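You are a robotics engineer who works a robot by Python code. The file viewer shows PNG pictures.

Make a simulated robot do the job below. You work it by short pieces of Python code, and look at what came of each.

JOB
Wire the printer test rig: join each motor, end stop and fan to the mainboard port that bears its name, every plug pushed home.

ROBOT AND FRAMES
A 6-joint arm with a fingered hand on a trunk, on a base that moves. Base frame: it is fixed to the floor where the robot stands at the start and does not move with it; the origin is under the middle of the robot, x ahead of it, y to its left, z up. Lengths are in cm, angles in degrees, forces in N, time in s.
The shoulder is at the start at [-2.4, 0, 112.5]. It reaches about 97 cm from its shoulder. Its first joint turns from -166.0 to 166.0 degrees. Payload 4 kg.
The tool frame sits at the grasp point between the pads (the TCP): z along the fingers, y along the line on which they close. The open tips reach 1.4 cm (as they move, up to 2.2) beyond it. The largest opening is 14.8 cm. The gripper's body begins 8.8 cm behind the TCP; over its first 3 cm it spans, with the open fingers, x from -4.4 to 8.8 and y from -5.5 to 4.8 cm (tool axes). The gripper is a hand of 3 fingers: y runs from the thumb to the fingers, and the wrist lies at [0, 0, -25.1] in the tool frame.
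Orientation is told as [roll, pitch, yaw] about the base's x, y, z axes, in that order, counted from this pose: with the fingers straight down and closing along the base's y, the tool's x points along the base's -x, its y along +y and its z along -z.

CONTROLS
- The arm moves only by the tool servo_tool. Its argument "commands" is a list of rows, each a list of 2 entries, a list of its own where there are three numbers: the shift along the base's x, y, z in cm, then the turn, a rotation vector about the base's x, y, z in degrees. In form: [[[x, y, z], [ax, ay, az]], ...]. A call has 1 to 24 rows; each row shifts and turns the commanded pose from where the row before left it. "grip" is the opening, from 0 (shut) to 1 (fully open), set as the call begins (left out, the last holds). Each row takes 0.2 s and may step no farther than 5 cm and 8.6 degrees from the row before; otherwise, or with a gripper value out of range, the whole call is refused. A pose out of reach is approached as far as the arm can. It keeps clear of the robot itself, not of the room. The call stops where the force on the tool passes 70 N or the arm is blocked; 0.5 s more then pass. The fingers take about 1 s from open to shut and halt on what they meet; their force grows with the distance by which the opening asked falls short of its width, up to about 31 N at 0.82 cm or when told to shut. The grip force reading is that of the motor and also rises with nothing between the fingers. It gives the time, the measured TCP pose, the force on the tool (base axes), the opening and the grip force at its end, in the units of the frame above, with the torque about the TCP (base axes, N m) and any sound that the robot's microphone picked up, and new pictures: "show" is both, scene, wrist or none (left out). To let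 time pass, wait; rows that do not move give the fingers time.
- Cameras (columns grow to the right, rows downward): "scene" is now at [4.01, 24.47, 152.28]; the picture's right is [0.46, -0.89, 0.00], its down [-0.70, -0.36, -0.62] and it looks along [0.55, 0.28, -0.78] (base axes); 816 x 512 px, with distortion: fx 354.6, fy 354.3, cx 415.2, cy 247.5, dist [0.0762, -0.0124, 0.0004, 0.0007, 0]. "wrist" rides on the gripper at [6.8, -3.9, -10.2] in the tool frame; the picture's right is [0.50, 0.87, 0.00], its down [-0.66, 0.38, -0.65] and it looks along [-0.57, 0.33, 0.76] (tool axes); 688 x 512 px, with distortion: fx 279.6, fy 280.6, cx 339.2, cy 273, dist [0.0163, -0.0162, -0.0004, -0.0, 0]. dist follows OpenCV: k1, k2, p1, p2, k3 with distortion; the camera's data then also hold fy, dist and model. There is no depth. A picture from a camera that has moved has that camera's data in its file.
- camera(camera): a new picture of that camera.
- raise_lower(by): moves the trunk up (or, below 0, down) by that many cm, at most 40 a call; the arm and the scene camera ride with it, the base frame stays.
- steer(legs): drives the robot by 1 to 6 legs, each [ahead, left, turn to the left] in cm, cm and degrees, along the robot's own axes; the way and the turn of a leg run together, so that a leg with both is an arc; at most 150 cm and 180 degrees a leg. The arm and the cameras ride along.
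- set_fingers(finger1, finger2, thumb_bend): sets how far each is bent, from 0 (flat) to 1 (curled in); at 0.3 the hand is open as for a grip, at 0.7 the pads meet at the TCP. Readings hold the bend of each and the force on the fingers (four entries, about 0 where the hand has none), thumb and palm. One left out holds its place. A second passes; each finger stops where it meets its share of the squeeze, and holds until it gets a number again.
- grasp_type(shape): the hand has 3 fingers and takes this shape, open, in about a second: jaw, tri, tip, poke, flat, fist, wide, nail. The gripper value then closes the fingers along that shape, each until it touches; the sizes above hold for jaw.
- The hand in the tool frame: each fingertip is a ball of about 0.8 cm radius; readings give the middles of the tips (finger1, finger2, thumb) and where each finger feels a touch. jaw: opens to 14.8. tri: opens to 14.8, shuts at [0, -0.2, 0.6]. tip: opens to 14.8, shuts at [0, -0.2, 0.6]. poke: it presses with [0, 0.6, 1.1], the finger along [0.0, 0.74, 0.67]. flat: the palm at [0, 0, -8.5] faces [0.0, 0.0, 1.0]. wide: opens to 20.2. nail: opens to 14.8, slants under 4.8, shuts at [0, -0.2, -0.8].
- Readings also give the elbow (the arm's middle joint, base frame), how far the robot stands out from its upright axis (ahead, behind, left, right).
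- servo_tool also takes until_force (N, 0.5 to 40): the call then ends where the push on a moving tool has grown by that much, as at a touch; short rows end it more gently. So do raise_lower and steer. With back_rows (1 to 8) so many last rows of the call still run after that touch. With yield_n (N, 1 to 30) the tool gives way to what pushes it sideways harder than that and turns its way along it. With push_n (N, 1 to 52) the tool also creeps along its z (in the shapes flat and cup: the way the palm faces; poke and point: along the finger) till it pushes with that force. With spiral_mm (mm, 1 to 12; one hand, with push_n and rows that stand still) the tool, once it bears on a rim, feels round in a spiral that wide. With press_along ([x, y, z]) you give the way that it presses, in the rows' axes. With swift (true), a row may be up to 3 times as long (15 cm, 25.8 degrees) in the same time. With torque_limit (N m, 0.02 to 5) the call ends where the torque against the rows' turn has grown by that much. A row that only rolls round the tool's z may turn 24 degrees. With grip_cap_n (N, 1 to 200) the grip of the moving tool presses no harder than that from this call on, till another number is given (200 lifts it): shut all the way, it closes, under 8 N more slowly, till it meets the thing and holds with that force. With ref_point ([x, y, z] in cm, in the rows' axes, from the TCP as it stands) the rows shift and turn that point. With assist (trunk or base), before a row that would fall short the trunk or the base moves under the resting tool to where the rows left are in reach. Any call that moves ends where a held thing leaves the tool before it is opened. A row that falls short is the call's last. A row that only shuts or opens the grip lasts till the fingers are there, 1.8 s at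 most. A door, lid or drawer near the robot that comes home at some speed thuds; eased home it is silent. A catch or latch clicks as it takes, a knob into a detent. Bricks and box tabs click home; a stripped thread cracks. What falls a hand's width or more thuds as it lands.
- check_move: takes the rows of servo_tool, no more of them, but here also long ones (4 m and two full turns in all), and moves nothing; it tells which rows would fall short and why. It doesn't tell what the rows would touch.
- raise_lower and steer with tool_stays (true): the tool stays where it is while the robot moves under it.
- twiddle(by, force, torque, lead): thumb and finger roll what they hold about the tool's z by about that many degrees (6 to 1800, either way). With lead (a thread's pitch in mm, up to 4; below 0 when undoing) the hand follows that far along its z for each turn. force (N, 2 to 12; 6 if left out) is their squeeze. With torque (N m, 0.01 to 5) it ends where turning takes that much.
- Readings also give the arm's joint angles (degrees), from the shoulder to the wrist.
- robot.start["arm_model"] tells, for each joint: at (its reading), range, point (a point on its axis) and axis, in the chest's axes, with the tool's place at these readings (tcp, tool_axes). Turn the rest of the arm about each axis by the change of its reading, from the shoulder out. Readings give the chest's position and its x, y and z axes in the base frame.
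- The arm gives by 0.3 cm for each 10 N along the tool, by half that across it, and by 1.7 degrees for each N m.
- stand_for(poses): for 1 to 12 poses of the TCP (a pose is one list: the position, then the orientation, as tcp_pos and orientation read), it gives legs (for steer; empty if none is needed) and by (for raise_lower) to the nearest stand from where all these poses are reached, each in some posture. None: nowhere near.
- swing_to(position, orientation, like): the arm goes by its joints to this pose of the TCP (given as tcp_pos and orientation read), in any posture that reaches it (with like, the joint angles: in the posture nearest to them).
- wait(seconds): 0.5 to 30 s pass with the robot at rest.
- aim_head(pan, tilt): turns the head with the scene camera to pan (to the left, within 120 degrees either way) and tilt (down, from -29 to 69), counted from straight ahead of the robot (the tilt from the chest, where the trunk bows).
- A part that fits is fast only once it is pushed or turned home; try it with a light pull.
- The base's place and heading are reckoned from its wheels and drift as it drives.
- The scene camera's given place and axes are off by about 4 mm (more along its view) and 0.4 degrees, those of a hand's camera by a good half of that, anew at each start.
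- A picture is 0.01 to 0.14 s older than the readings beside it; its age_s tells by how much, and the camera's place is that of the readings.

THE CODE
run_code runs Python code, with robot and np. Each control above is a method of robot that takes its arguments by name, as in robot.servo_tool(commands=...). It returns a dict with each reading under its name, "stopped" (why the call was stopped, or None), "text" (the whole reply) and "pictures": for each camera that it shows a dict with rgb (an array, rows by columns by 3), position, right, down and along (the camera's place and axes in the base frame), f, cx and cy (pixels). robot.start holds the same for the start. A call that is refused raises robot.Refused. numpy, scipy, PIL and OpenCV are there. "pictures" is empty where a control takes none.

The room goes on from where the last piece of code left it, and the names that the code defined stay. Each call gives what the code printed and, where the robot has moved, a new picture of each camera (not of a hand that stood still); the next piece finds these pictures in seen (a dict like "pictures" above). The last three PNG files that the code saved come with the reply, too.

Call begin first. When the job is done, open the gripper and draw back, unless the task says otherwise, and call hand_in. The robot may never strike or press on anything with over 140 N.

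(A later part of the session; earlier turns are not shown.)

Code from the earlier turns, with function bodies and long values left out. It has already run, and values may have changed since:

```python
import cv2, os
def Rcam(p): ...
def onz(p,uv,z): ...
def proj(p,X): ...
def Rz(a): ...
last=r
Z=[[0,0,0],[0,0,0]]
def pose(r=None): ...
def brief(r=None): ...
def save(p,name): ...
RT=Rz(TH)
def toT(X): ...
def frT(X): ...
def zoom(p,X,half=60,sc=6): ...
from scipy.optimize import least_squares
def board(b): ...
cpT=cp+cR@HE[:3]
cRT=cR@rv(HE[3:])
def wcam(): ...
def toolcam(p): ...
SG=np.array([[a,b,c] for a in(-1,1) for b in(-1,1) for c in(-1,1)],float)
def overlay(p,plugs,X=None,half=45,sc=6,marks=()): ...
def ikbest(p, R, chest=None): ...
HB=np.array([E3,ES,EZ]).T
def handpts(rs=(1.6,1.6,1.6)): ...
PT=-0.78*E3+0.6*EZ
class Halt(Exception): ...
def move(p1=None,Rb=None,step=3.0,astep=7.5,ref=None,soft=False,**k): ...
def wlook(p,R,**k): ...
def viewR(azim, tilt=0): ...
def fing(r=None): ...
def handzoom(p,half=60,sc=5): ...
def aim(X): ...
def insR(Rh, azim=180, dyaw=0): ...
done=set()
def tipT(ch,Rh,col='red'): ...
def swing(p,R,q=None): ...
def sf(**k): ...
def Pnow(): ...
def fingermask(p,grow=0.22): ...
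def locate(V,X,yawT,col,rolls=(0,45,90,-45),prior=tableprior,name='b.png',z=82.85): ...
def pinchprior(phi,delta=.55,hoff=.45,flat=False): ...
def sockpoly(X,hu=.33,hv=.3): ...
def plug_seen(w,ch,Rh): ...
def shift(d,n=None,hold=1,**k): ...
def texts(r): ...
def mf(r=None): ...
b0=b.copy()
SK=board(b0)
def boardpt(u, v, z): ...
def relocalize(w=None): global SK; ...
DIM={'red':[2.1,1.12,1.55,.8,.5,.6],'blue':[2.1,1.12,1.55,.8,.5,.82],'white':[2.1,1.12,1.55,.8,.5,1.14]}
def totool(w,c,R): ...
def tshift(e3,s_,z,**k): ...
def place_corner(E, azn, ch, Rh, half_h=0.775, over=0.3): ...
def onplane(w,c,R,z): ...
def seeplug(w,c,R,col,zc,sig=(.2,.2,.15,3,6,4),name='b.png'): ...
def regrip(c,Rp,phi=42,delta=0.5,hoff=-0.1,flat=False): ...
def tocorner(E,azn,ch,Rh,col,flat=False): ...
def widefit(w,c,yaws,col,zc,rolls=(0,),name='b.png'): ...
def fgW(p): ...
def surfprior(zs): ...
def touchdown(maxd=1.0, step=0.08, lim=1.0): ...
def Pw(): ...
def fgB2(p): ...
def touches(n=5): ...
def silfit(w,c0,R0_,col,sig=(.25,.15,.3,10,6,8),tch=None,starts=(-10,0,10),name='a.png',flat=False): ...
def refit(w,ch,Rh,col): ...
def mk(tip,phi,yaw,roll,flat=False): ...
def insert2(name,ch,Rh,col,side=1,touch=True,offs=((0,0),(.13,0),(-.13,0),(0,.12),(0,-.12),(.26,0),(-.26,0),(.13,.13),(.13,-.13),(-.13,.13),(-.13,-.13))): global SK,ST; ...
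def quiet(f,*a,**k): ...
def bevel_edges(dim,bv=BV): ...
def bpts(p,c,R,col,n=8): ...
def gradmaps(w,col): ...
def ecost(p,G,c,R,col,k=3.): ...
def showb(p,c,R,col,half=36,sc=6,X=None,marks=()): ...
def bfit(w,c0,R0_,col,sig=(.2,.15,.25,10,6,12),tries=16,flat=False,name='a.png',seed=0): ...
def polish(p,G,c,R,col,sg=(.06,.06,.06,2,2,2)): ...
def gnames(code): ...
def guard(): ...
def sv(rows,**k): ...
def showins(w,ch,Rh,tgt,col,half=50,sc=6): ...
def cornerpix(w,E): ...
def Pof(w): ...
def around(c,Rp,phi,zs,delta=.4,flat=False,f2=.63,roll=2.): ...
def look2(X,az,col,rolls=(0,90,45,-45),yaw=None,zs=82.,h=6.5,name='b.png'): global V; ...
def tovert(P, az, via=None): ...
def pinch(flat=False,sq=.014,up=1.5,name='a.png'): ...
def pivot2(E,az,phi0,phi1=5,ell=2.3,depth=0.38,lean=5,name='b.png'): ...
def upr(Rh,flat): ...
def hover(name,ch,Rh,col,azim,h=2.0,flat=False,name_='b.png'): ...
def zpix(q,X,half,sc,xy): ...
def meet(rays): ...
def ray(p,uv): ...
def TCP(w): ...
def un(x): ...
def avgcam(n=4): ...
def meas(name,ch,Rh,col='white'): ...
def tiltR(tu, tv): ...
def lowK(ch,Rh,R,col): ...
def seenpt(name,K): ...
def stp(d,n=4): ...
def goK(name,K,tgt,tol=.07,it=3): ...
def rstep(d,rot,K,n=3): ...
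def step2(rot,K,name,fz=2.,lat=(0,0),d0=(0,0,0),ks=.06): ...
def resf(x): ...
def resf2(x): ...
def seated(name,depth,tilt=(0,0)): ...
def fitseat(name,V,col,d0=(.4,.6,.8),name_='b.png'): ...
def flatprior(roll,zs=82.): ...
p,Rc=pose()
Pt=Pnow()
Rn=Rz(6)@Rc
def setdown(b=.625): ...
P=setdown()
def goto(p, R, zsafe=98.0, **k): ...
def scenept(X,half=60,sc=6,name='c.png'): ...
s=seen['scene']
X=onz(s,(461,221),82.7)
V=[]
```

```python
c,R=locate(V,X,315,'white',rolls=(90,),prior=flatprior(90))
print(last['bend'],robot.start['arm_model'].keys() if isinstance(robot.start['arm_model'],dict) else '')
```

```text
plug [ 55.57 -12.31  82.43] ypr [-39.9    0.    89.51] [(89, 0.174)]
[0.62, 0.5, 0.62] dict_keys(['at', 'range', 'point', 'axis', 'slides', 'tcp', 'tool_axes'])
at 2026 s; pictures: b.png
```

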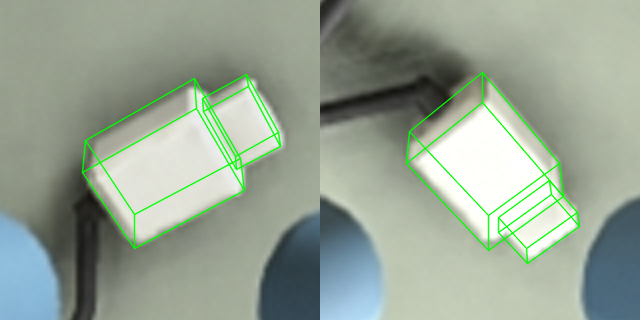

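```python
def obstacles(extra=()):
    o=toT(boardpt(52.92,19.69,0))-[52.92,19.69,0];B=[('table',39.8,100.5,-33,78.5,70,82),('board',46.75+o[0],75.3+o[0],-4.3+o[1],43.6+o[1],82.3,83.8),('pcb',48.4,58.6,.6,39,83.8,84.2)]
    for k,p in SK.items():
        B.append((k,p[0]-1.1,p[0]+1.1,p[1]-.95,p[1]+.95,83.8,p[2]))
        if k in done: B.append((k+'plug',p[0]-.8,p[0]+.8,p[1]-.6,p[1]+.6,p[2],p[2]+2.7))
        if k[0]=='d':
            if k[2]=='M': B+=[(k+'motor',p[0]+4.0,p[0]+8.1,p[1]-2.05,p[1]+2.05,83.8,87.4),(k+'shaft',p[0]+5.7,p[0]+6.4,p[1]-.3,p[1]+.3,87.4,89.3)]
            elif k[2]=='F': B.append((k+'fan',p[0]+4.0,p[0]+8.1,p[1]-2.05,p[1]+2.05,83.8,85.2))
            else: B.append((k+'stop',p[0]+4.3,p[0]+7.8,p[1]-1.5,p[1]+1.5,83.8,85.4))
    return B+list(extra)
def clear(p,R,rs=(1.6,1.6,2.0),skip=(),top=3):
    # rs: finger1, finger2, thumb
    S=handpts(rs);Q=np.array([toT(x) for x in S[:,:3]@R.T+p]);out=[]
    part=['f1']*12+['f2']*12+['th']*12+['body']*4+['cam']*3
    for nm,*b in obstacles():
        if nm in skip: continue
        lo,hi=np.array(b[0::2]),np.array(b[1::2]);q=np.maximum(lo-Q,Q-hi);dd=np.linalg.norm(np.maximum(q,0),axis=1)+np.minimum(q.max(1),0)-S[:,3];i=dd.argmin();out.append((round(float(dd[i]),2),nm,part[i]+str(i%12 if i<36 else '')))
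    return sorted(out)[:top]
Pt=np.array(HB@[-.85,0,.6])
for az in (140,150,158):
    for ln in (46,42):
        Rg=viewR(az,ln);P=c-R[:,0]*.45;P[2]=82.97;p=P-Rg@Pt
        print(az,ln,clear(p,Rg,(2.2,2.0,2.2)),ikbest(p,Rg))
```

```text
140 46 [(-0.16, 'table', 'th0'), (0.88, 'board', 'cam'), (3.13, 'pcb', 'cam')] (array([  -3.,   39.,    0.,  128., -134.,   42.,  114.]), True)
140 42 [(-0.15, 'table', 'th0'), (1.25, 'board', 'f17'), (3.51, 'pcb', 'cam')] (array([  -1.,   37.,    0.,  127., -132.,   36.,  111.]), True)
150 46 [(-0.16, 'table', 'th0'), (1.15, 'board', 'f17'), (5.42, 'pcb', 'cam')] (array([   1.,   38.,    0.,  131., -151.,   44.,  118.]), True)
150 42 [(-0.15, 'table', 'th0'), (1.39, 'board', 'f17'), (5.64, 'pcb', 'cam')] (array([   2.,   37.,    0.,  130., -150.,   37.,  116.]), True)
158 46 [(-0.16, 'table', 'th0'), (1.4, 'board', 'f17'), (5.91, 'pcb', 'f17')] (array([   5.,   38.,    0.,  133., -164.,   45.,  120.]), True)
158 42 [(-0.15, 'table', 'th0'), (1.62, 'board', 'f17'), (6.01, 'pcb', 'f17')] (array([   6.,   36.,    0.,  131., -163.,   37.,  119.]), True)
at 2026 s; pictures: none, as the robot has not moved
```

```python
move(c+[0,0,7],viewR(140));w=around(c,R,47,82.,delta=.42,flat=True,f2=.62);fing()
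save(overlay(w,[(c,R,np.array(DIM['white']))],half=45,sc=6),'b.png');brief()
pinch(True)
```

```text
touch 0.4 1.82 P [-0.2   0.02  0.92] [1.9, 0.1, 0.0, 0.0, 0.6, 0.0]
tips(e3,s,z) [[-1.05, -1.94, 0.55], [2.32, -0.02, 0.59], [-1.13, 1.77, 0.65]] touch [[-1.4, -1.52, 1.52], None, None] ff [1.3, 0.0, 0.0, 0.1, 0.0, 0.0] gf 0.6 F [-0.6, -0.2, 1.6]
t 2039.4 p [55.58, 11.94, 84.11] o [22.9, -37.7, -52.3] F [-0.6, -0.2, 1.6] w 2.18 ff [1.3, 0.0, 0.0, 0.1, 0.0, 0.0] J [-2.5, 37.7, 0.0, 126.5, -128.6, 38.0, 107.0] STOP stopped in row 2: the held thing left the tool; the commanded pose is now the measured one
tips(e3,s,z) [[-0.72, -1.34, 0.45], [2.32, -0.02, 0.59], [-0.81, 1.37, 0.58]] touch [[-0.8, -0.85, 0.45], None, [-0.76, 0.8, 0.59]] ff [5.8, 0.0, 0.1, 0.1, 5.8, 0.0] gf 6.2 F [-0.1, -0.5, -0.2]
at 2043 s; pictures: scene, wrist, b.png, a.png
```

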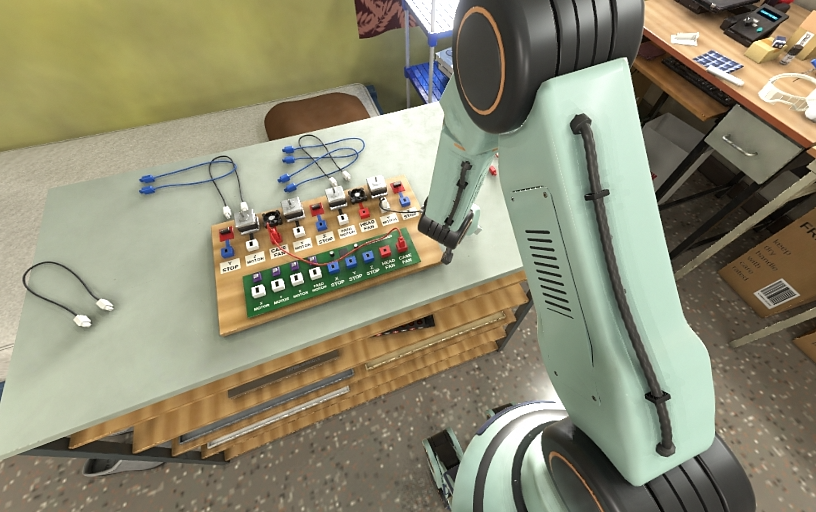

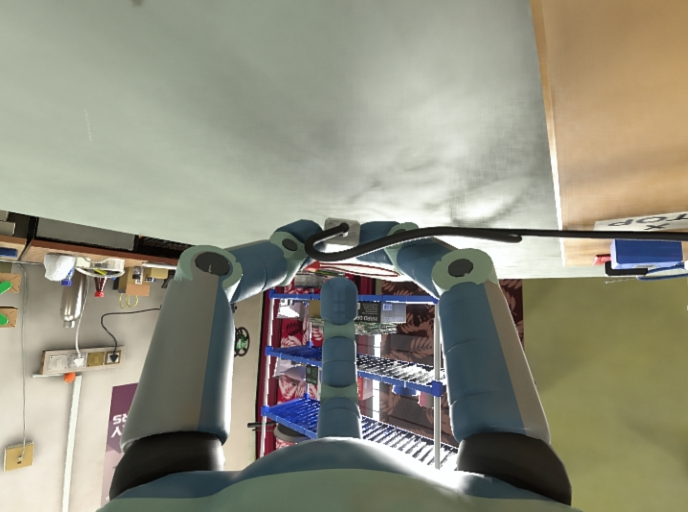

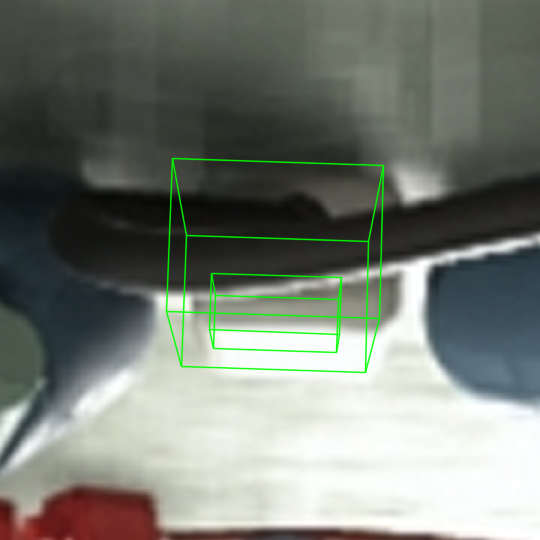

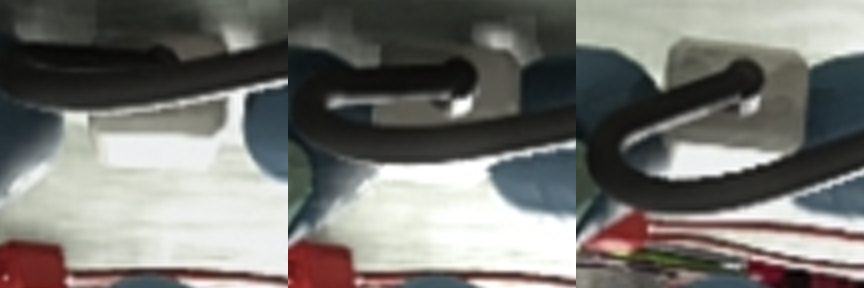

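```python
P=frT([54,-11,88.5]);tovert(P,140);print(last['joint angles'])
for a in (205,270): move(P-viewR(a)@PT,viewR(a),ref=PT,step=1.5,astep=7)
fing();brief();w=wcam();save(w['rgb'],'c.png')
c0,R0h=pinchprior(47,.45,.4,True)
save(showb(toolcam(w),c0,R0h,'white',40,7),'a.png')
```

```text
[10.3, 31.8, 0.0, 102.9, 2.1, 37.8, -32.2]
tips(e3,s,z) [[-0.6, -1.38, 0.43], [2.32, -0.02, 0.59], [-0.81, 1.37, 0.58]] touch [[-0.66, -0.67, 0.51], None, [-0.72, 0.79, 0.62]] ff [5.5, 0.0, 0.0, 0.0, 5.4, 0.1] gf 5.7 F [0.3, -0.4, -0.3]
t 2050.8 p [53.25, 13.07, 89.19] o [0.0, 0.0, 84.2] F [0.3, -0.4, -0.3] w 1.22 ff [5.5, 0.0, 0.0, 0.0, 5.4, 0.1] J [9.1, 30.4, 0.0, 105.2, 2.0, 37.0, -160.9]
at 2051 s; pictures: scene, wrist, c.png, a.png
```

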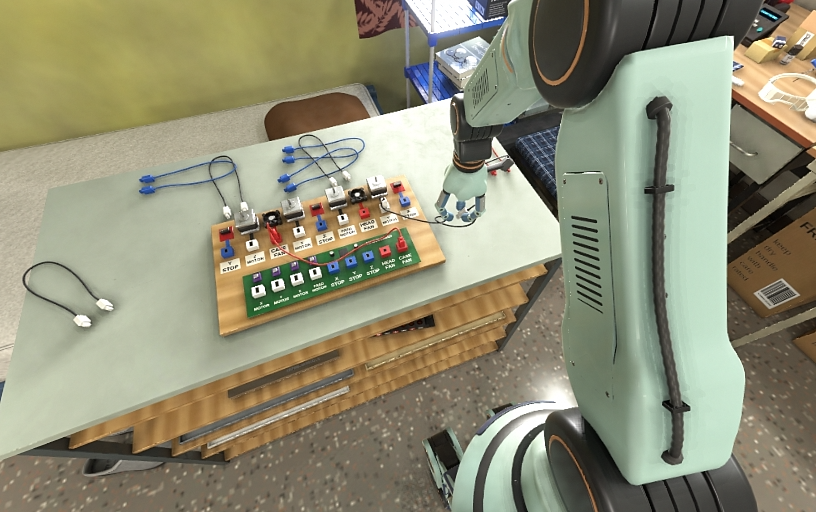

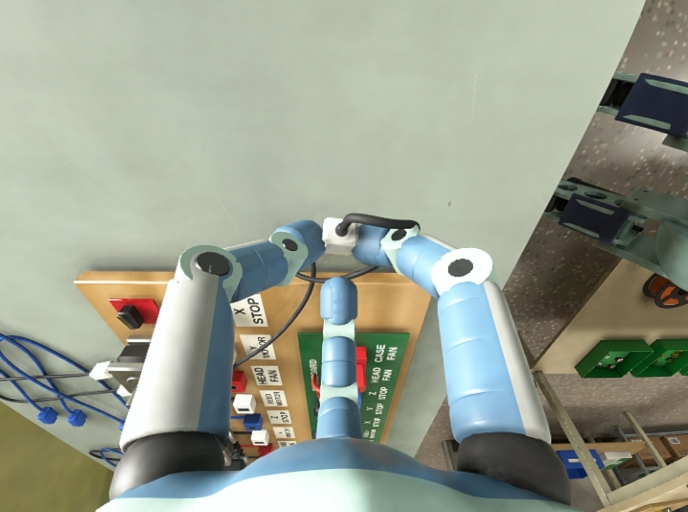

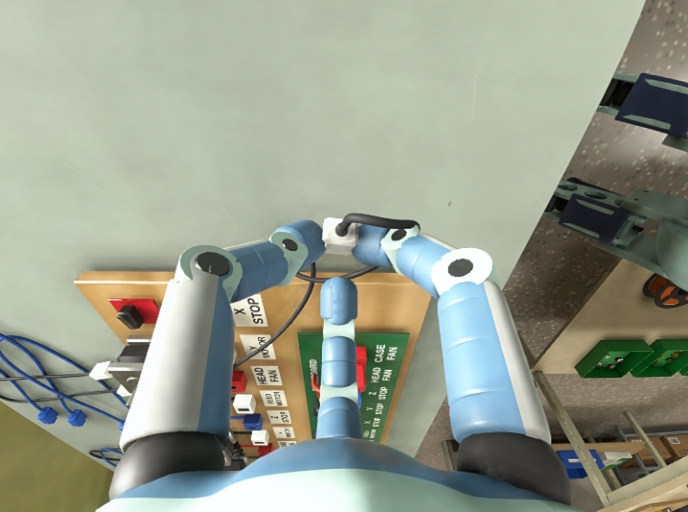

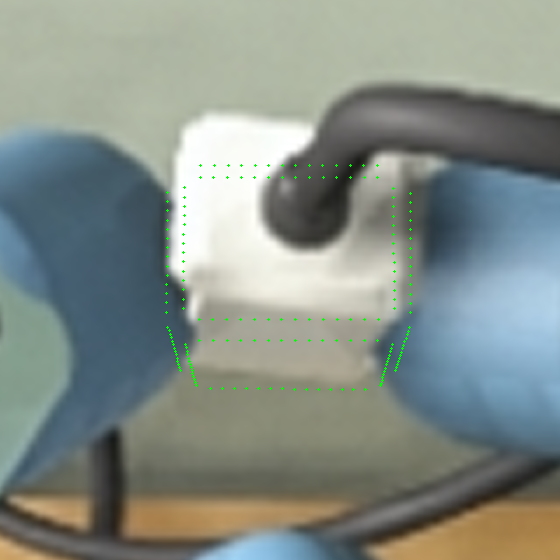

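```python
quiet(relocalize)
E=boardpt(50,-4.3,83.8)
w=pivot2(E,270,47,13,ell=2.3,lean=3);save(w['rgb'],'c.png')
```

```text
wall at 1.2 expected 1.76
[(1.1, -0.2, 5.8), (1.2, 0.1, 5.9), (1.6, 0.2, 5.7), (1.3, -0.6, 5.8), (1.8, 0.6, 5.7)]
tips(e3,s,z) [[-0.76, -1.39, 0.44], [2.32, -0.02, 0.59], [-0.81, 1.37, 0.58]] touch [[-0.68, -0.8, 0.57], None, [-0.73, 0.86, 0.66]] ff [5.4, 0.1, 0.1, 0.0, 5.6, 0.0] gf 5.6 F [-0.3, 0.8, 0.8]
at 2076 s; pictures: scene, wrist, b.png, c.png
```

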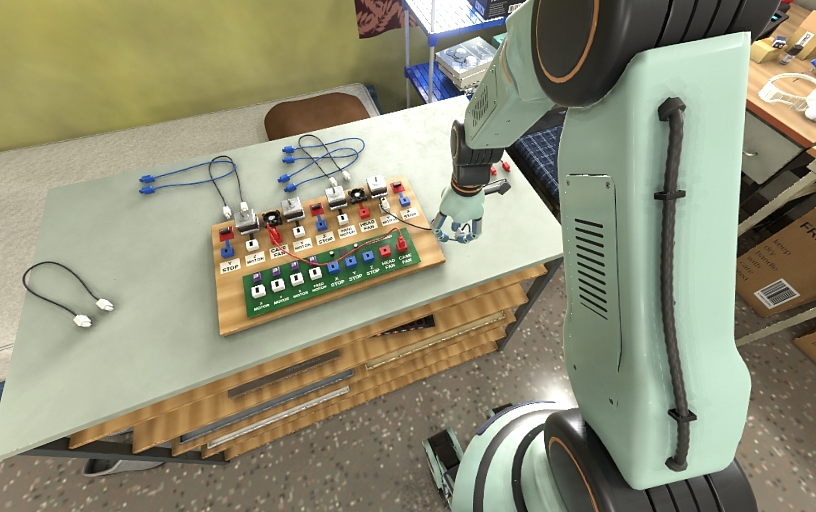

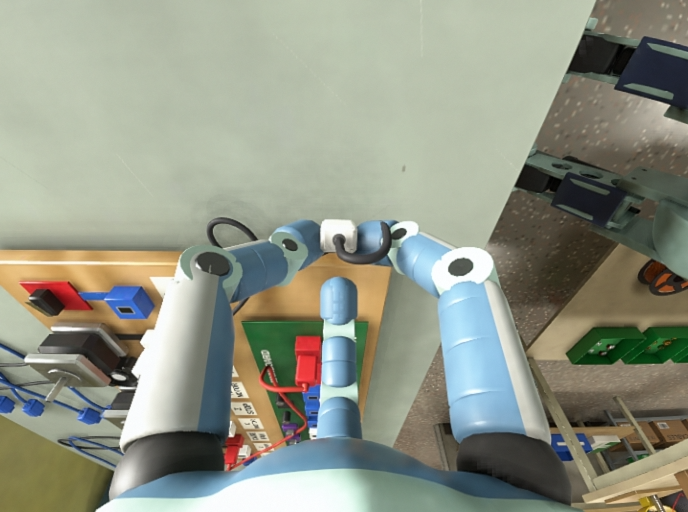

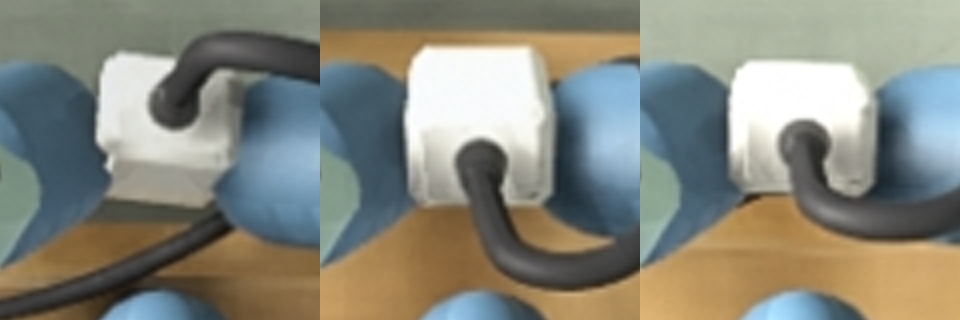

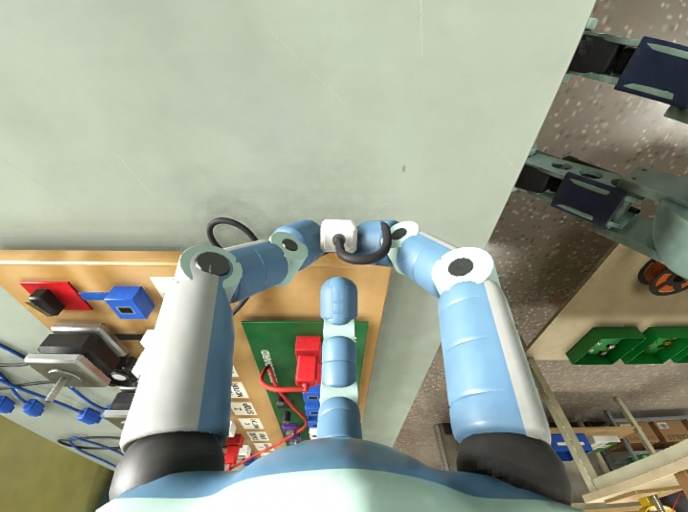

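```python
w=pivot2(E,270,18,-7,ell=2.3,lean=3,depth=.42)
shift(frT([0,-1.5,1.5]));w=avgcam(3)
c0,R0h=pinchprior(0,.5,.45,True);ch,Rh=bfit(w,c0,R0h,'white',flat=True)
```

```text
wall at 0.28 expected 0.82
[(1.4, -0.0, 5.6), (1.3, -0.0, 5.6), (1.8, -0.1, 4.6), (1.4, 1.1, 4.3)]
tips(e3,s,z) [[-0.64, -1.28, 0.44], [2.32, -0.02, 0.59], [-0.74, 1.26, 0.5]] touch [[-0.71, -0.71, 0.57], None, [-0.79, 0.72, 0.58]] ff [4.7, 0.1, 0.1, 0.1, 4.8, 0.0] gf 4.3 F [0.4, 0.1, -0.7]
bfit {'c': [-1.18, 0.02, 0.71], 'phi': -3.0, 'yaw': 0.4, 'roll': -0.9} tip [-1.28  0.04  2.56] [(-58, -3, 0, -1), (-57, -3, 0, -1), (-57, -4, 0, -1), (-57, -4, 0, -1)]
at 2102 s; pictures: scene, wrist, b.png, a.png
```

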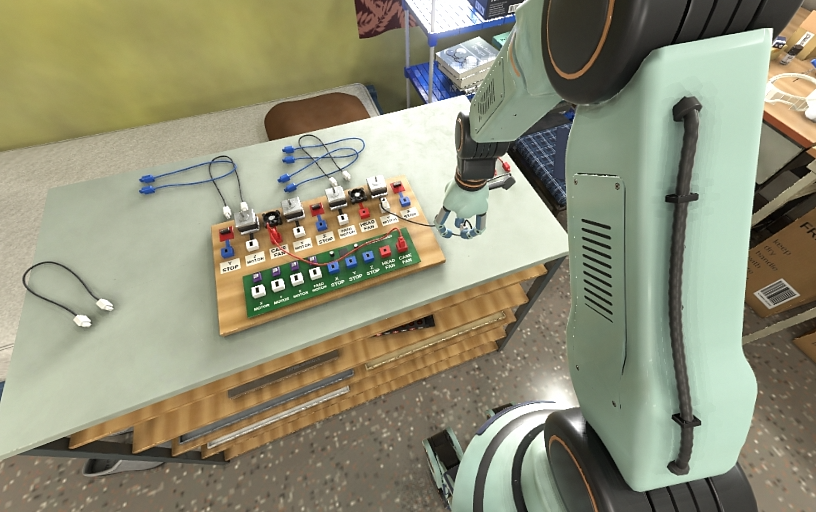

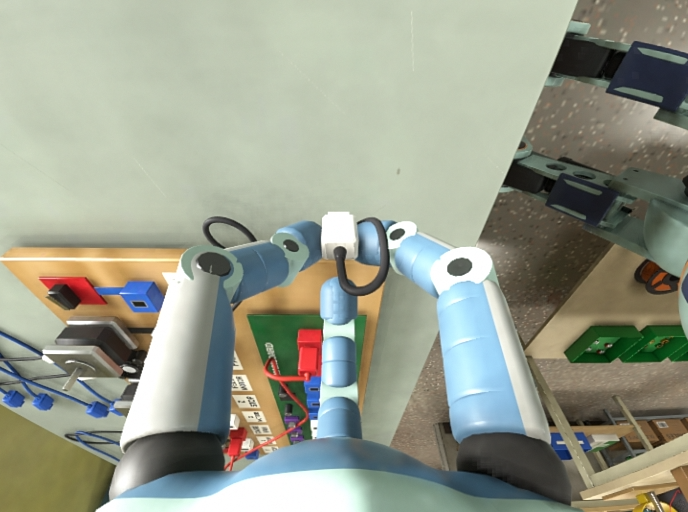

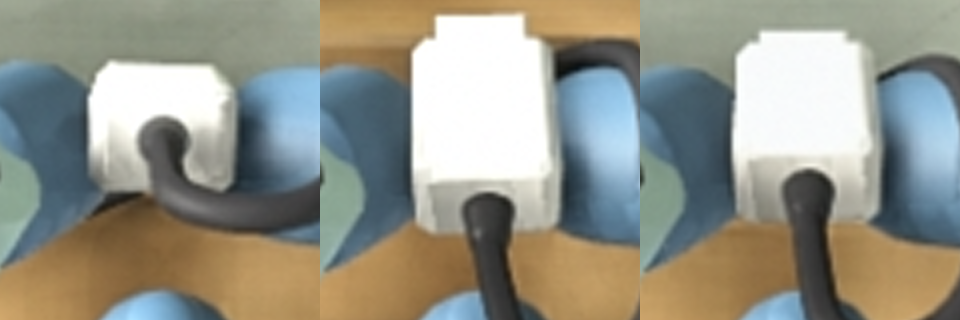

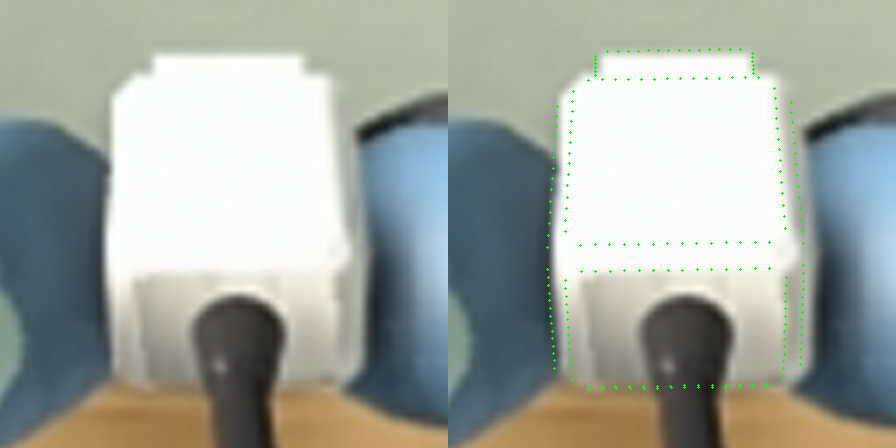

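```python
Ri=insR(upr(Rh,True),90);Tp=tipT(ch,Rh,'white');g=[]
shift([0,0,4.5],n=4)
for v in (6,18,26):
    move(frT([53.5,v,90.5])-Ri@Tp,Ri,step=2.);print(mf() if 'mean force' in last else last['contact_force'],last['finger forces']);g.append(wcam())
s=aim(frT([58,18,85]));save(zoom(s,frT([58,18,86]),95,5)[0],'c.png');save(np.hstack([handzoom(q,60,3) for q in g]),'a.png');fing()
```

```text
[0.2, -0.3, 0.4] [4.5, 0.1, 0.0, 0.1, 4.7, 0.0]
[0.0, 0.1, -0.3] [4.7, 0.0, 0.0, 0.0, 4.6, 0.0]
[0.3, -0.4, -0.2] [4.7, 0.0, 0.0, 0.1, 4.7, 0.0]
tips(e3,s,z) [[-0.64, -1.28, 0.44], [2.32, -0.02, 0.59], [-0.74, 1.26, 0.5]] touch [[-0.76, -0.78, 0.56], None, [-0.82, 0.75, 0.54]] ff [4.7, 0.0, 0.1, 0.0, 4.7, 0.0] gf 4.6 F [-0.1, 1.1, 0.6]
at 2109 s; pictures: scene, wrist, c.png, a.png
```

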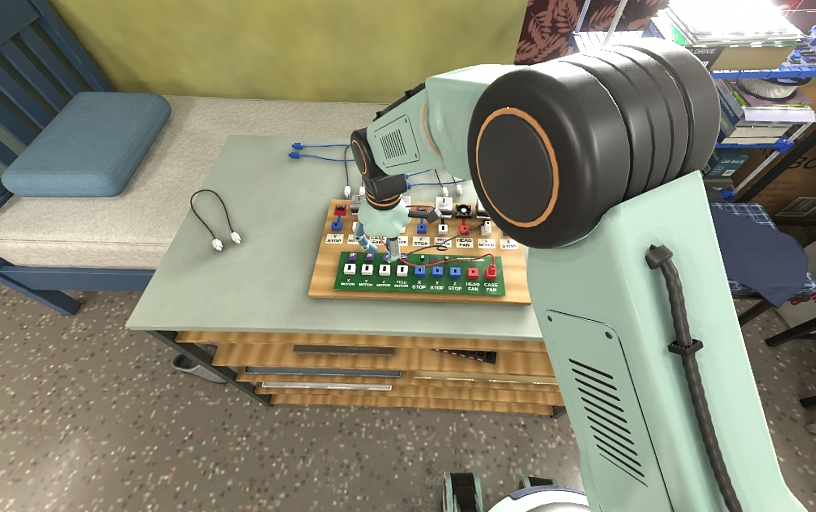

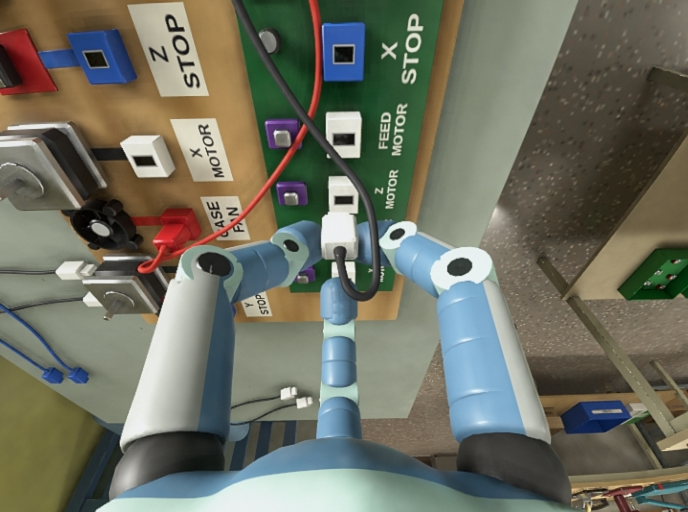

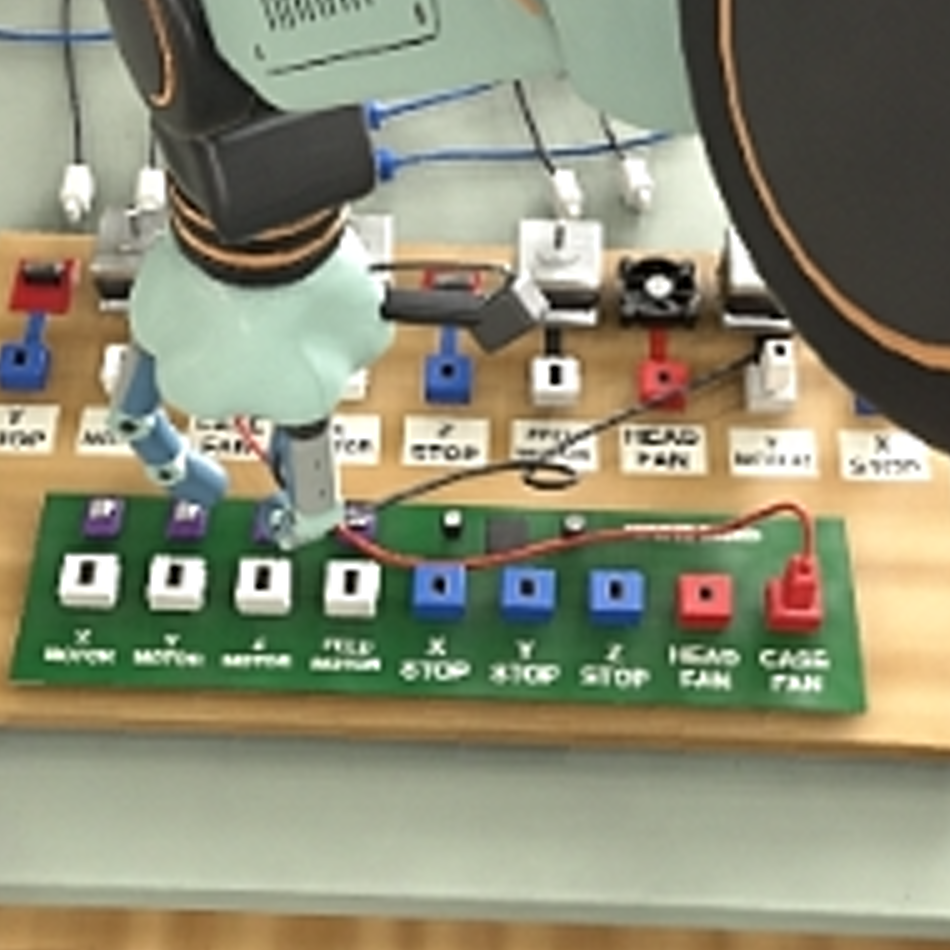

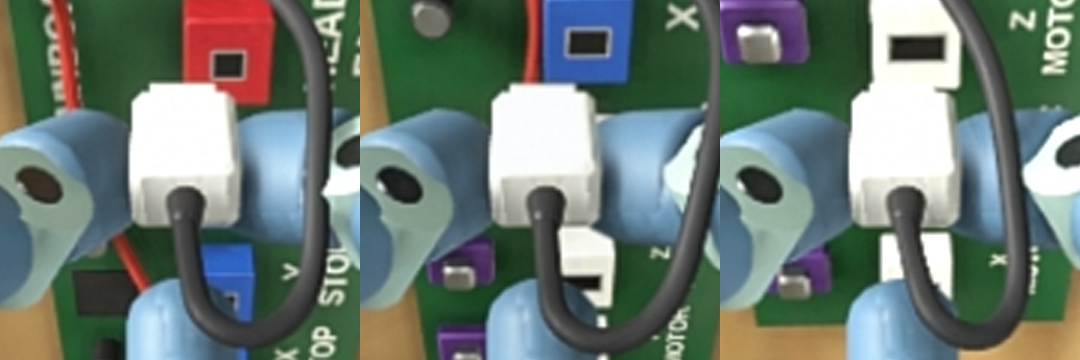

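```python
nm='pYM';Rt=tiltR(5,-18)@Ri;K=lowK(ch,Rh,Rt,'white');print(toT(Rt@(K-Tp)))
p=frT(SK[nm]+[.5,-.08,-.4])-Rt@K;print(clear(p,Rt,(1.5,2.3,1.5)))
move(frT(SK[nm]+[.5,-.08,3])-Rt@K,Rt,ref=K,step=1.2,astep=5);quiet(relocalize)
move(frT(SK[nm]+[.5,-.08,.9])-Rt@K,step=.6)
e,w=goK(nm,K,[.5,-.08,.45]);print(e);fing()
w=avgcam(3);quiet(relocalize,w)
save(np.hstack([zoom(w,plug_seen(w,ch,Rh)[0],36,9)[0],showins(w,ch,Rh,frT(SK[nm]),'white',36,9)]),'a.png')
```

```text
[ 0.56 -0.23 -0.13]
[(0.68, 'pYM', 'th0'), (1.88, 'pXM', 'f20'), (2.15, 'pcb', 'th0')]
[0.38 0.06 0.54]
tips(e3,s,z) [[-0.64, -1.28, 0.44], [2.32, -0.02, 0.59], [-0.74, 1.26, 0.5]] touch [[-0.83, -0.79, 0.5], None, [-0.91, 0.74, 0.55]] ff [4.6, 0.1, 0.1, 0.0, 4.6, 0.0] gf 5.0 F [-0.4, -0.2, -0.5]
at 2116 s; pictures: scene, wrist, a.png
```

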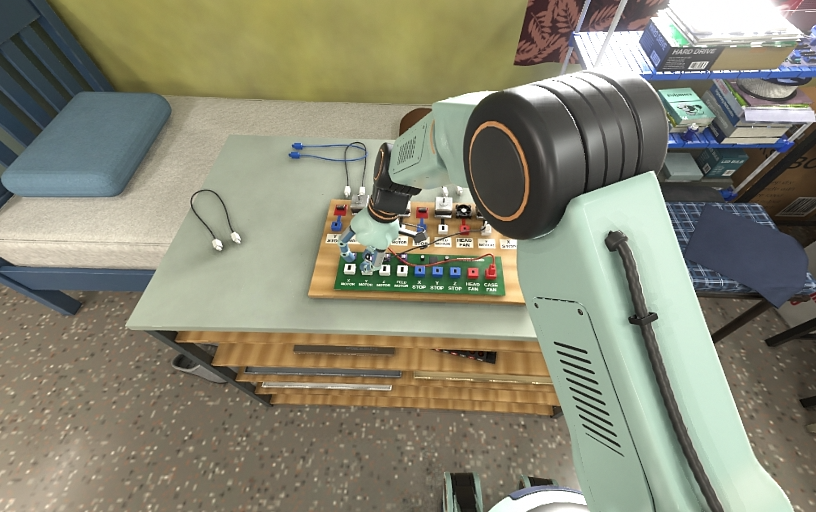

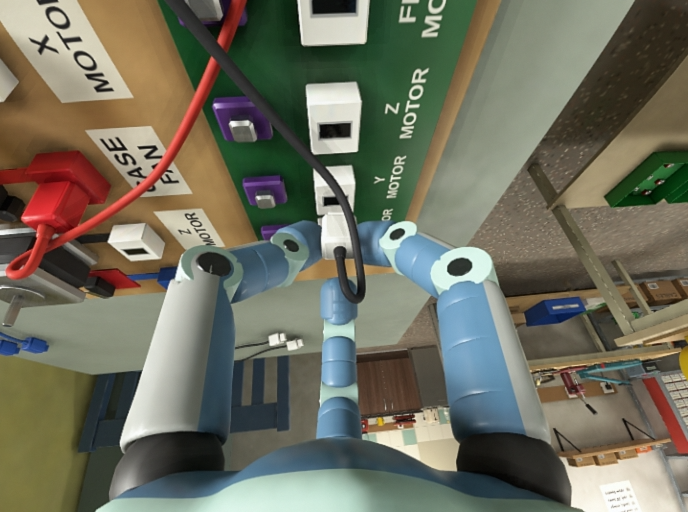

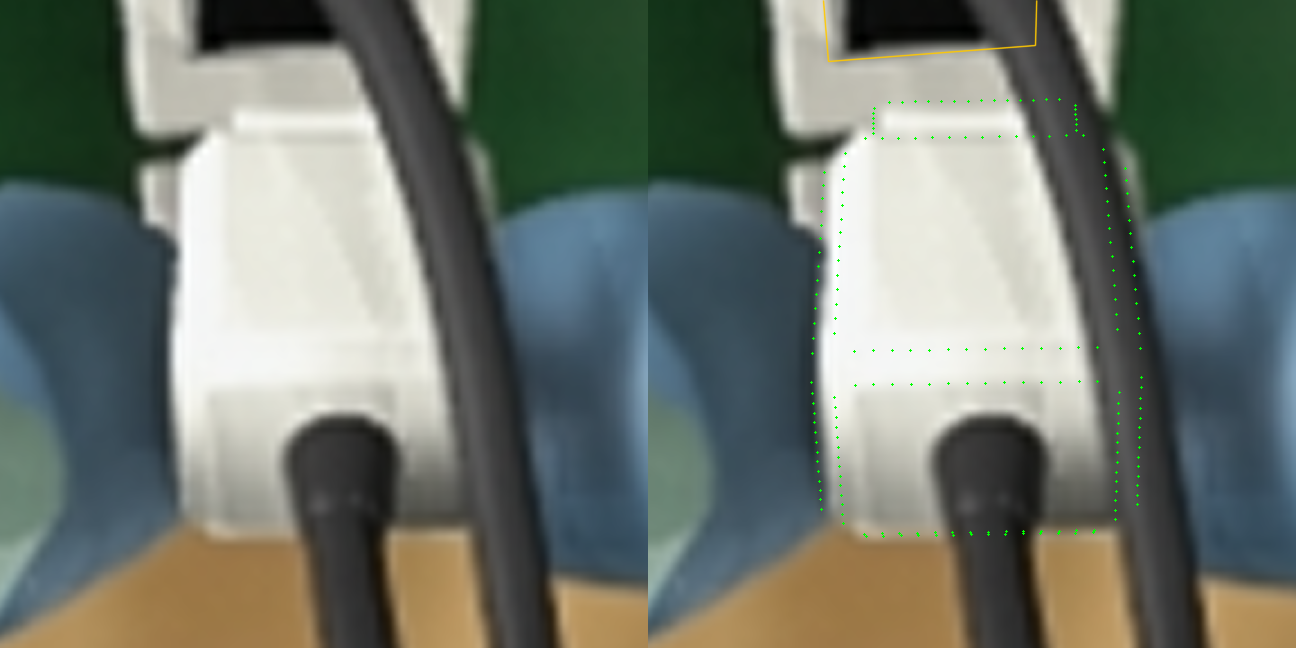

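```python
for i in range(3): relocalize()
im,(x0,y0,sc)=zoom(w,frT(SK['pZM'])*.4+frT(SK['pYM'])*.6,56,8)
for k in ('pYM','pZM'):
    uv=np.round((proj(w,sockpoly(frT(SK[k]),.61))-[x0-.5,y0-.5])*sc-.5).astype(np.int32);cv2.polylines(im,[uv],True,(255,100,0),1,cv2.LINE_AA)
save(im,'a.png')
```

```text
few holes [('pZM', array([334.65, 130.56]))]
few holes [('pZM', array([334.65, 130.56]))]
few holes [('pZM', array([334.65, 130.56]))]
at 2116 s; pictures: a.png
```

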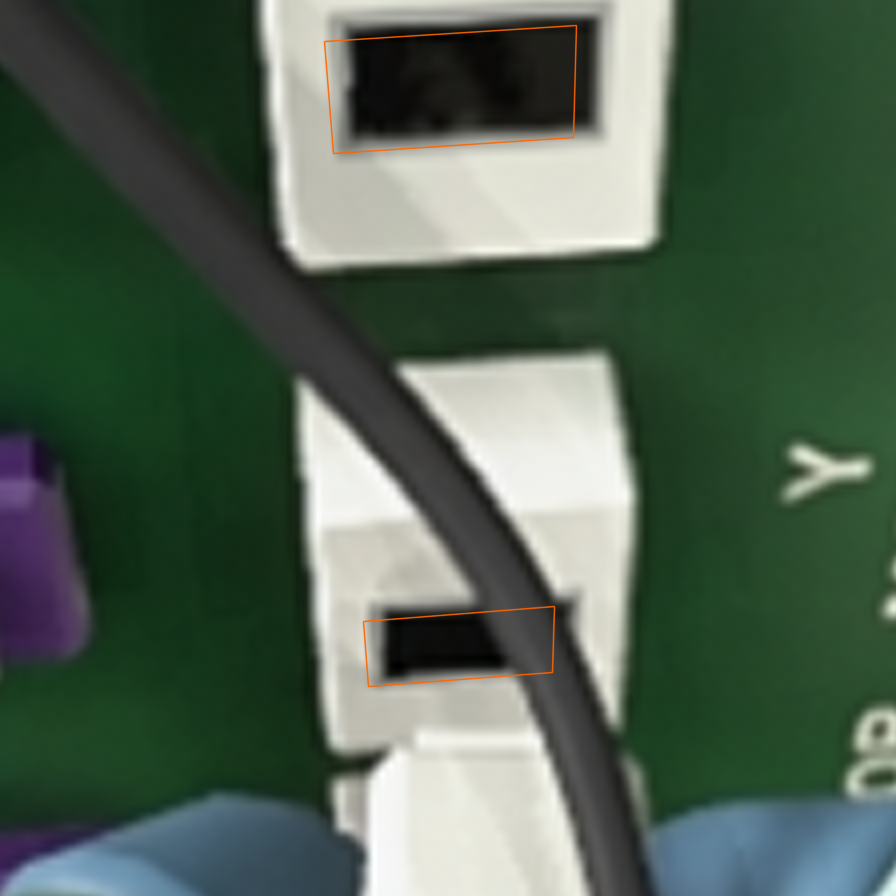

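```python
from scipy.ndimage import map_coordinates
COLOF=lambda n:'white' if n[2]=='M' else ('red' if n[2]=='F' else 'blue')
def handmask(p,held=None):
    m=fingermask(p).copy().astype(np.uint8)
    if held is not None:
        c_,R_,col_=held;uv=proj(toolcam(p),np.vstack([(SG*(np.array(DIM[col_][:3])/2))@R_.T+c_,(SG*np.array(DIM[col_][3:])/2+[1.45,0,0])@R_.T+c_]))
        q=np.zeros_like(m);cv2.fillConvexPoly(q,cv2.convexHull(uv.round().astype(np.int32)),1);m|=cv2.dilate(q,np.ones((5,5),np.uint8))
    return m
def eloc(p,held=None,show=False,rng=(9,3.5,2.5)):
    global SK
    m=handmask(p,held);f=np.sqrt(p['rgb'].astype(float).max(2)/255);H,W=f.shape;S0=board(b0);Rb=Rz(b0[3])
    A=[];Bn=[];nmz=[]
    for n in S0:
        if n in done or n in loose: continue
        hu,hv=DIM[COLOF(n)][5]/2+.04,.295
        for ax,sg in((0,1),(0,-1),(1,1),(1,-1)):
            for t in np.linspace(-.65,.65,5 if ax==0 else 7):
                x=np.array([sg*hu,t*hv,0]) if ax==0 else np.array([t*hu,sg*hv,0]);A.append(S0[n]+Rb@x);Bn.append(Rb@np.eye(3)[1-ax]*sg*(1 if ax==0 else -1));nmz.append(n)
    A=np.array(A);Bn=np.array(Bn);nmz=np.array(nmz);ctr=np.array([S0[n] for n in nmz]);x=np.zeros(5)
    c0_=toT(np.array(p['position']));c0_[2]=85
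    def W3(P,x): return ((P-c0_)@Rz(x[3]).T+c0_+x[:3])@RT.T
    for it,rg in enumerate(rng):
        X3=W3(A,x);front=((X3-p['position'])@np.array(p['along']))>4
        uv=proj(p,X3);tg=proj(p,W3(A+Bn*.05,x))-uv;N=np.stack([-tg[:,1],tg[:,0]],1);N/=np.linalg.norm(N,axis=1)[:,None]+1e-9
        out=uv-proj(p,W3(ctr,x));hw=(N*out).sum(1);N*=np.sign(hw)[:,None];hw=abs(hw)
        ok=front&(uv[:,0]>3)&(uv[:,0]<W-4)&(uv[:,1]>3)&(uv[:,1]<H-4)&(hw>2.2)&(np.linalg.norm(X3-p['position'],axis=1)<26)
        ok[ok]&=m[uv[ok,1].round().astype(int),uv[ok,0].round().astype(int)]==0
        idx=np.nonzero(ok)[0]
        if len(idx)<8: return None
        ts=np.arange(-rg-2.5,rg+2.6,.25);Pp=uv[idx,None]+N[idx,None]*ts[None,:,None];v=map_coordinates(f,[Pp[...,1],Pp[...,0]],order=1,mode='nearest')
        gr=(v[:,10+3:-10+3]-v[:,10-3:-10-3]);inner=v[:,2:-18];outer=v[:,18:-2];sc_=gr*np.clip((.62-inner)/.2,0,1);j=sc_.argmax(1);r_=np.arange(len(j))
        jj=np.clip(j[:,None]+np.arange(-4,5),0,gr.shape[1]-1);wg=np.maximum(gr[r_[:,None],jj]-.4*gr[r_,j][:,None],0);t0=(wg*ts[10+jj]).sum(1)/(wg.sum(1)+1e-9)
        k=sc_[r_,j]>.09;idx=idx[k];Q=uv[idx]+N[idx]*t0[k,None];Nn=N[idx]
        if len(idx)<8: return None
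        fn=lambda y:np.r_[(((proj(p,W3(A[idx],y))-Q)*Nn).sum(1)+y[4])/.3,y[2]/.12,y[3]/.3,y[4]/.15]
        sol=least_squares(fn,x,loss='cauchy',f_scale=4 if it==0 else 1.2);x=sol.x
    inl=abs(sol.fun[:len(idx)])<2;sd=np.sqrt(np.diag(np.linalg.pinv(sol.jac.T@sol.jac)))
    if show: print('eloc',x.round(3),'sd',sd[:3].round(3),{n:int((inl&(nmz[idx]==n)).sum()) for n in set(nmz[idx])},len(idx))
    if inl.sum()<10: return None
    return {n:(S0[n]-c0_)@Rz(x[3]).T+c0_+x[:3] for n in S0},x
loose=set()
def seenpt(name,K,held=None,upd_=True):
    # where the hand point K is, seen from the socket (table axes); the socket is found in the same picture
    global SK
    w=wcam();r=eloc(w,held)
    if r is None: print('no board fix');S=SK
    else:
        S=r[0];SK=dict(S);b0[:2]=S['pXS'][:2]
    return toT(w['position']+Rcam(w)@cRT.T@(K-cpT))-S[name],w
held=(ch,Rh,'white')
for i in range(3):
    q=wcam();r=eloc(q,held,True)
print(seenpt(nm,K,held)[0],seenpt(nm,K,held)[0])
im,(x0,y0,sc)=zoom(w,frT(SK['pZM'])*.4+frT(SK['pYM'])*.6,56,8)
for k in ('pYM','pZM'):
    uv=np.round((proj(w,sockpoly(frT(SK[k]),.61))-[x0-.5,y0-.5])*sc-.5).astype(np.int32);cv2.polylines(im,[uv],True,(255,100,0),1,cv2.LINE_AA)
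save(im,'a.png')
```

```text
eloc [-0.1  -0.03 -0.03  0.11 -0.04] sd [0.01 0.   0.01] {np.str_('pYM'): 17, np.str_('dZM'): 22, np.str_('pFM'): 10, np.str_('pZM'): 24} 76
eloc [-0.1  -0.03 -0.03  0.11 -0.03] sd [0.01 0.   0.01] {np.str_('pYM'): 17, np.str_('dZM'): 22, np.str_('pFM'): 10, np.str_('pZM'): 24} 76
eloc [-0.1  -0.03 -0.03  0.11 -0.03] sd [0.01 0.   0.01] {np.str_('pYM'): 17, np.str_('dZM'): 22, np.str_('pFM'): 10, np.str_('pZM'): 24} 77
[0.49 0.1  0.57] [0.49 0.1  0.57]
at 2116 s; pictures: a.png
```

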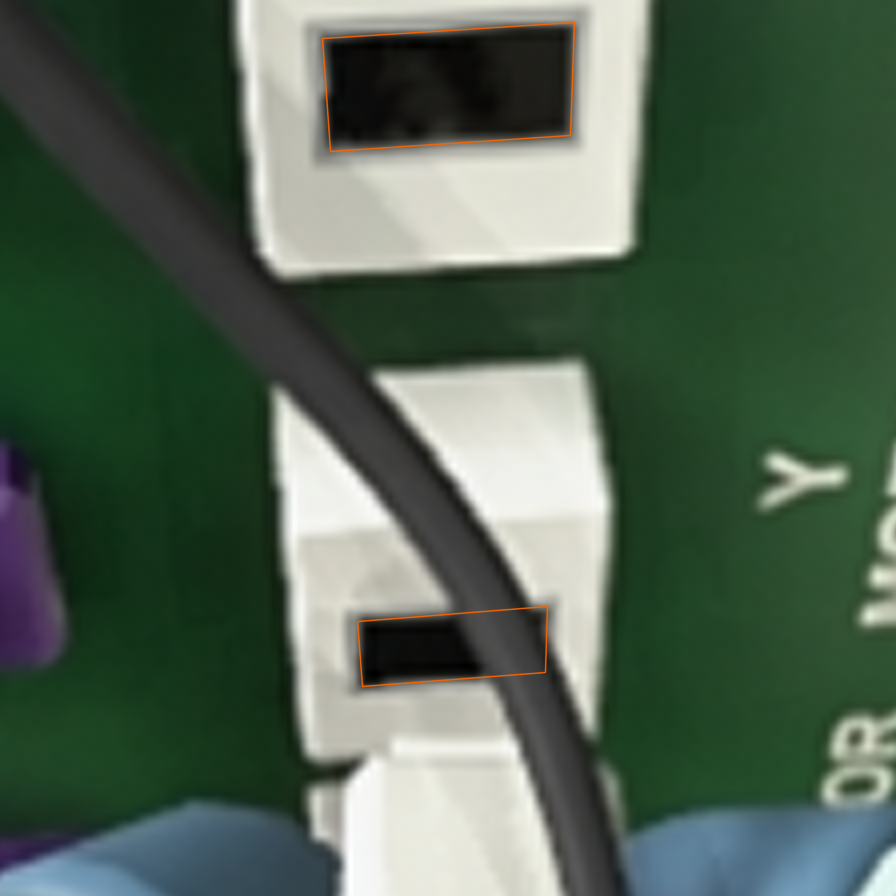

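```python
def goK(name,K,tgt,held,tol=(.04,.07,.1),it=4):
    for i in range(it+1):
        e,w=seenpt(name,K,held);d=np.array(tgt)-e
        if (np.abs(d)<tol).all() or i==it: break
        d[np.abs(d)<np.array(tol)*.6]=0;shift(frT(d*.85),n=1,hold=2)
    return e,w
e,w=goK(nm,K,[.56,-.08,.22],held);print(e);g=[showins(w,ch,Rh,frT(SK[nm]),'white',30,7)]
for i in range(14):
    d=np.array([.56,-.08,0])-e;d=np.clip(d*.5,-.04,.04);d[2]=-.05
    F=stp(d);e,w=seenpt(nm,K,held);print(e,F,last['finger forces'][0])
    if np.linalg.norm(F)>1.0 or e[2]<-.3: break
g.append(showins(w,ch,Rh,frT(SK[nm]),'white',30,7));g.append(zoom(w,plug_seen(w,ch,Rh)[0],30,7)[0]);save(np.hstack(g),'a.png');fing()
```

```text
[ 0.59 -0.01  0.26]
[ 0.59 -0.    0.26] [ 0.31 -0.09  0.04] 4.6
[ 0.49 -0.    0.26] [ 0.35 -0.18 -0.1 ] 4.7
[ 0.59 -0.01  0.17] [ 0.06 -0.05  0.17] 4.7
[ 0.6  -0.01  0.17] [ 0.1  -0.14 -0.34] 4.8
[ 0.6  -0.11  0.06] [ 0.1   0.2  -0.23] 4.7
[ 0.6  -0.06 -0.01] [-0.05  0.02 -0.29] 4.8
[ 0.55 -0.07 -0.07] [ 0.24 -0.34 -0.07] 4.7
[ 0.55 -0.07 -0.07] [ 0.04 -0.13  0.29] 4.7
[ 0.56 -0.17 -0.17] [ 0.14 -0.17 -0.35] 4.8
[ 0.55 -0.18 -0.25] [ 0.24 -0.12  0.85] 4.8
[ 0.55 -0.1  -0.23] [ 0.36 -0.41  0.24] 4.8
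[ 0.62 -0.12 -0.29] [-0.94 -0.3   0.91] 4.9
tips(e3,s,z) [[-0.64, -1.28, 0.44], [2.32, -0.02, 0.59], [-0.74, 1.26, 0.5]] touch [[-0.75, -0.78, 0.66], None, [-0.81, 0.81, 0.45]] ff [4.9, 0.0, 0.0, 0.0, 4.9, 0.1] gf 5.0 F [-0.4, -0.1, 1.0]
at 2129 s; pictures: scene, wrist, a.png
```

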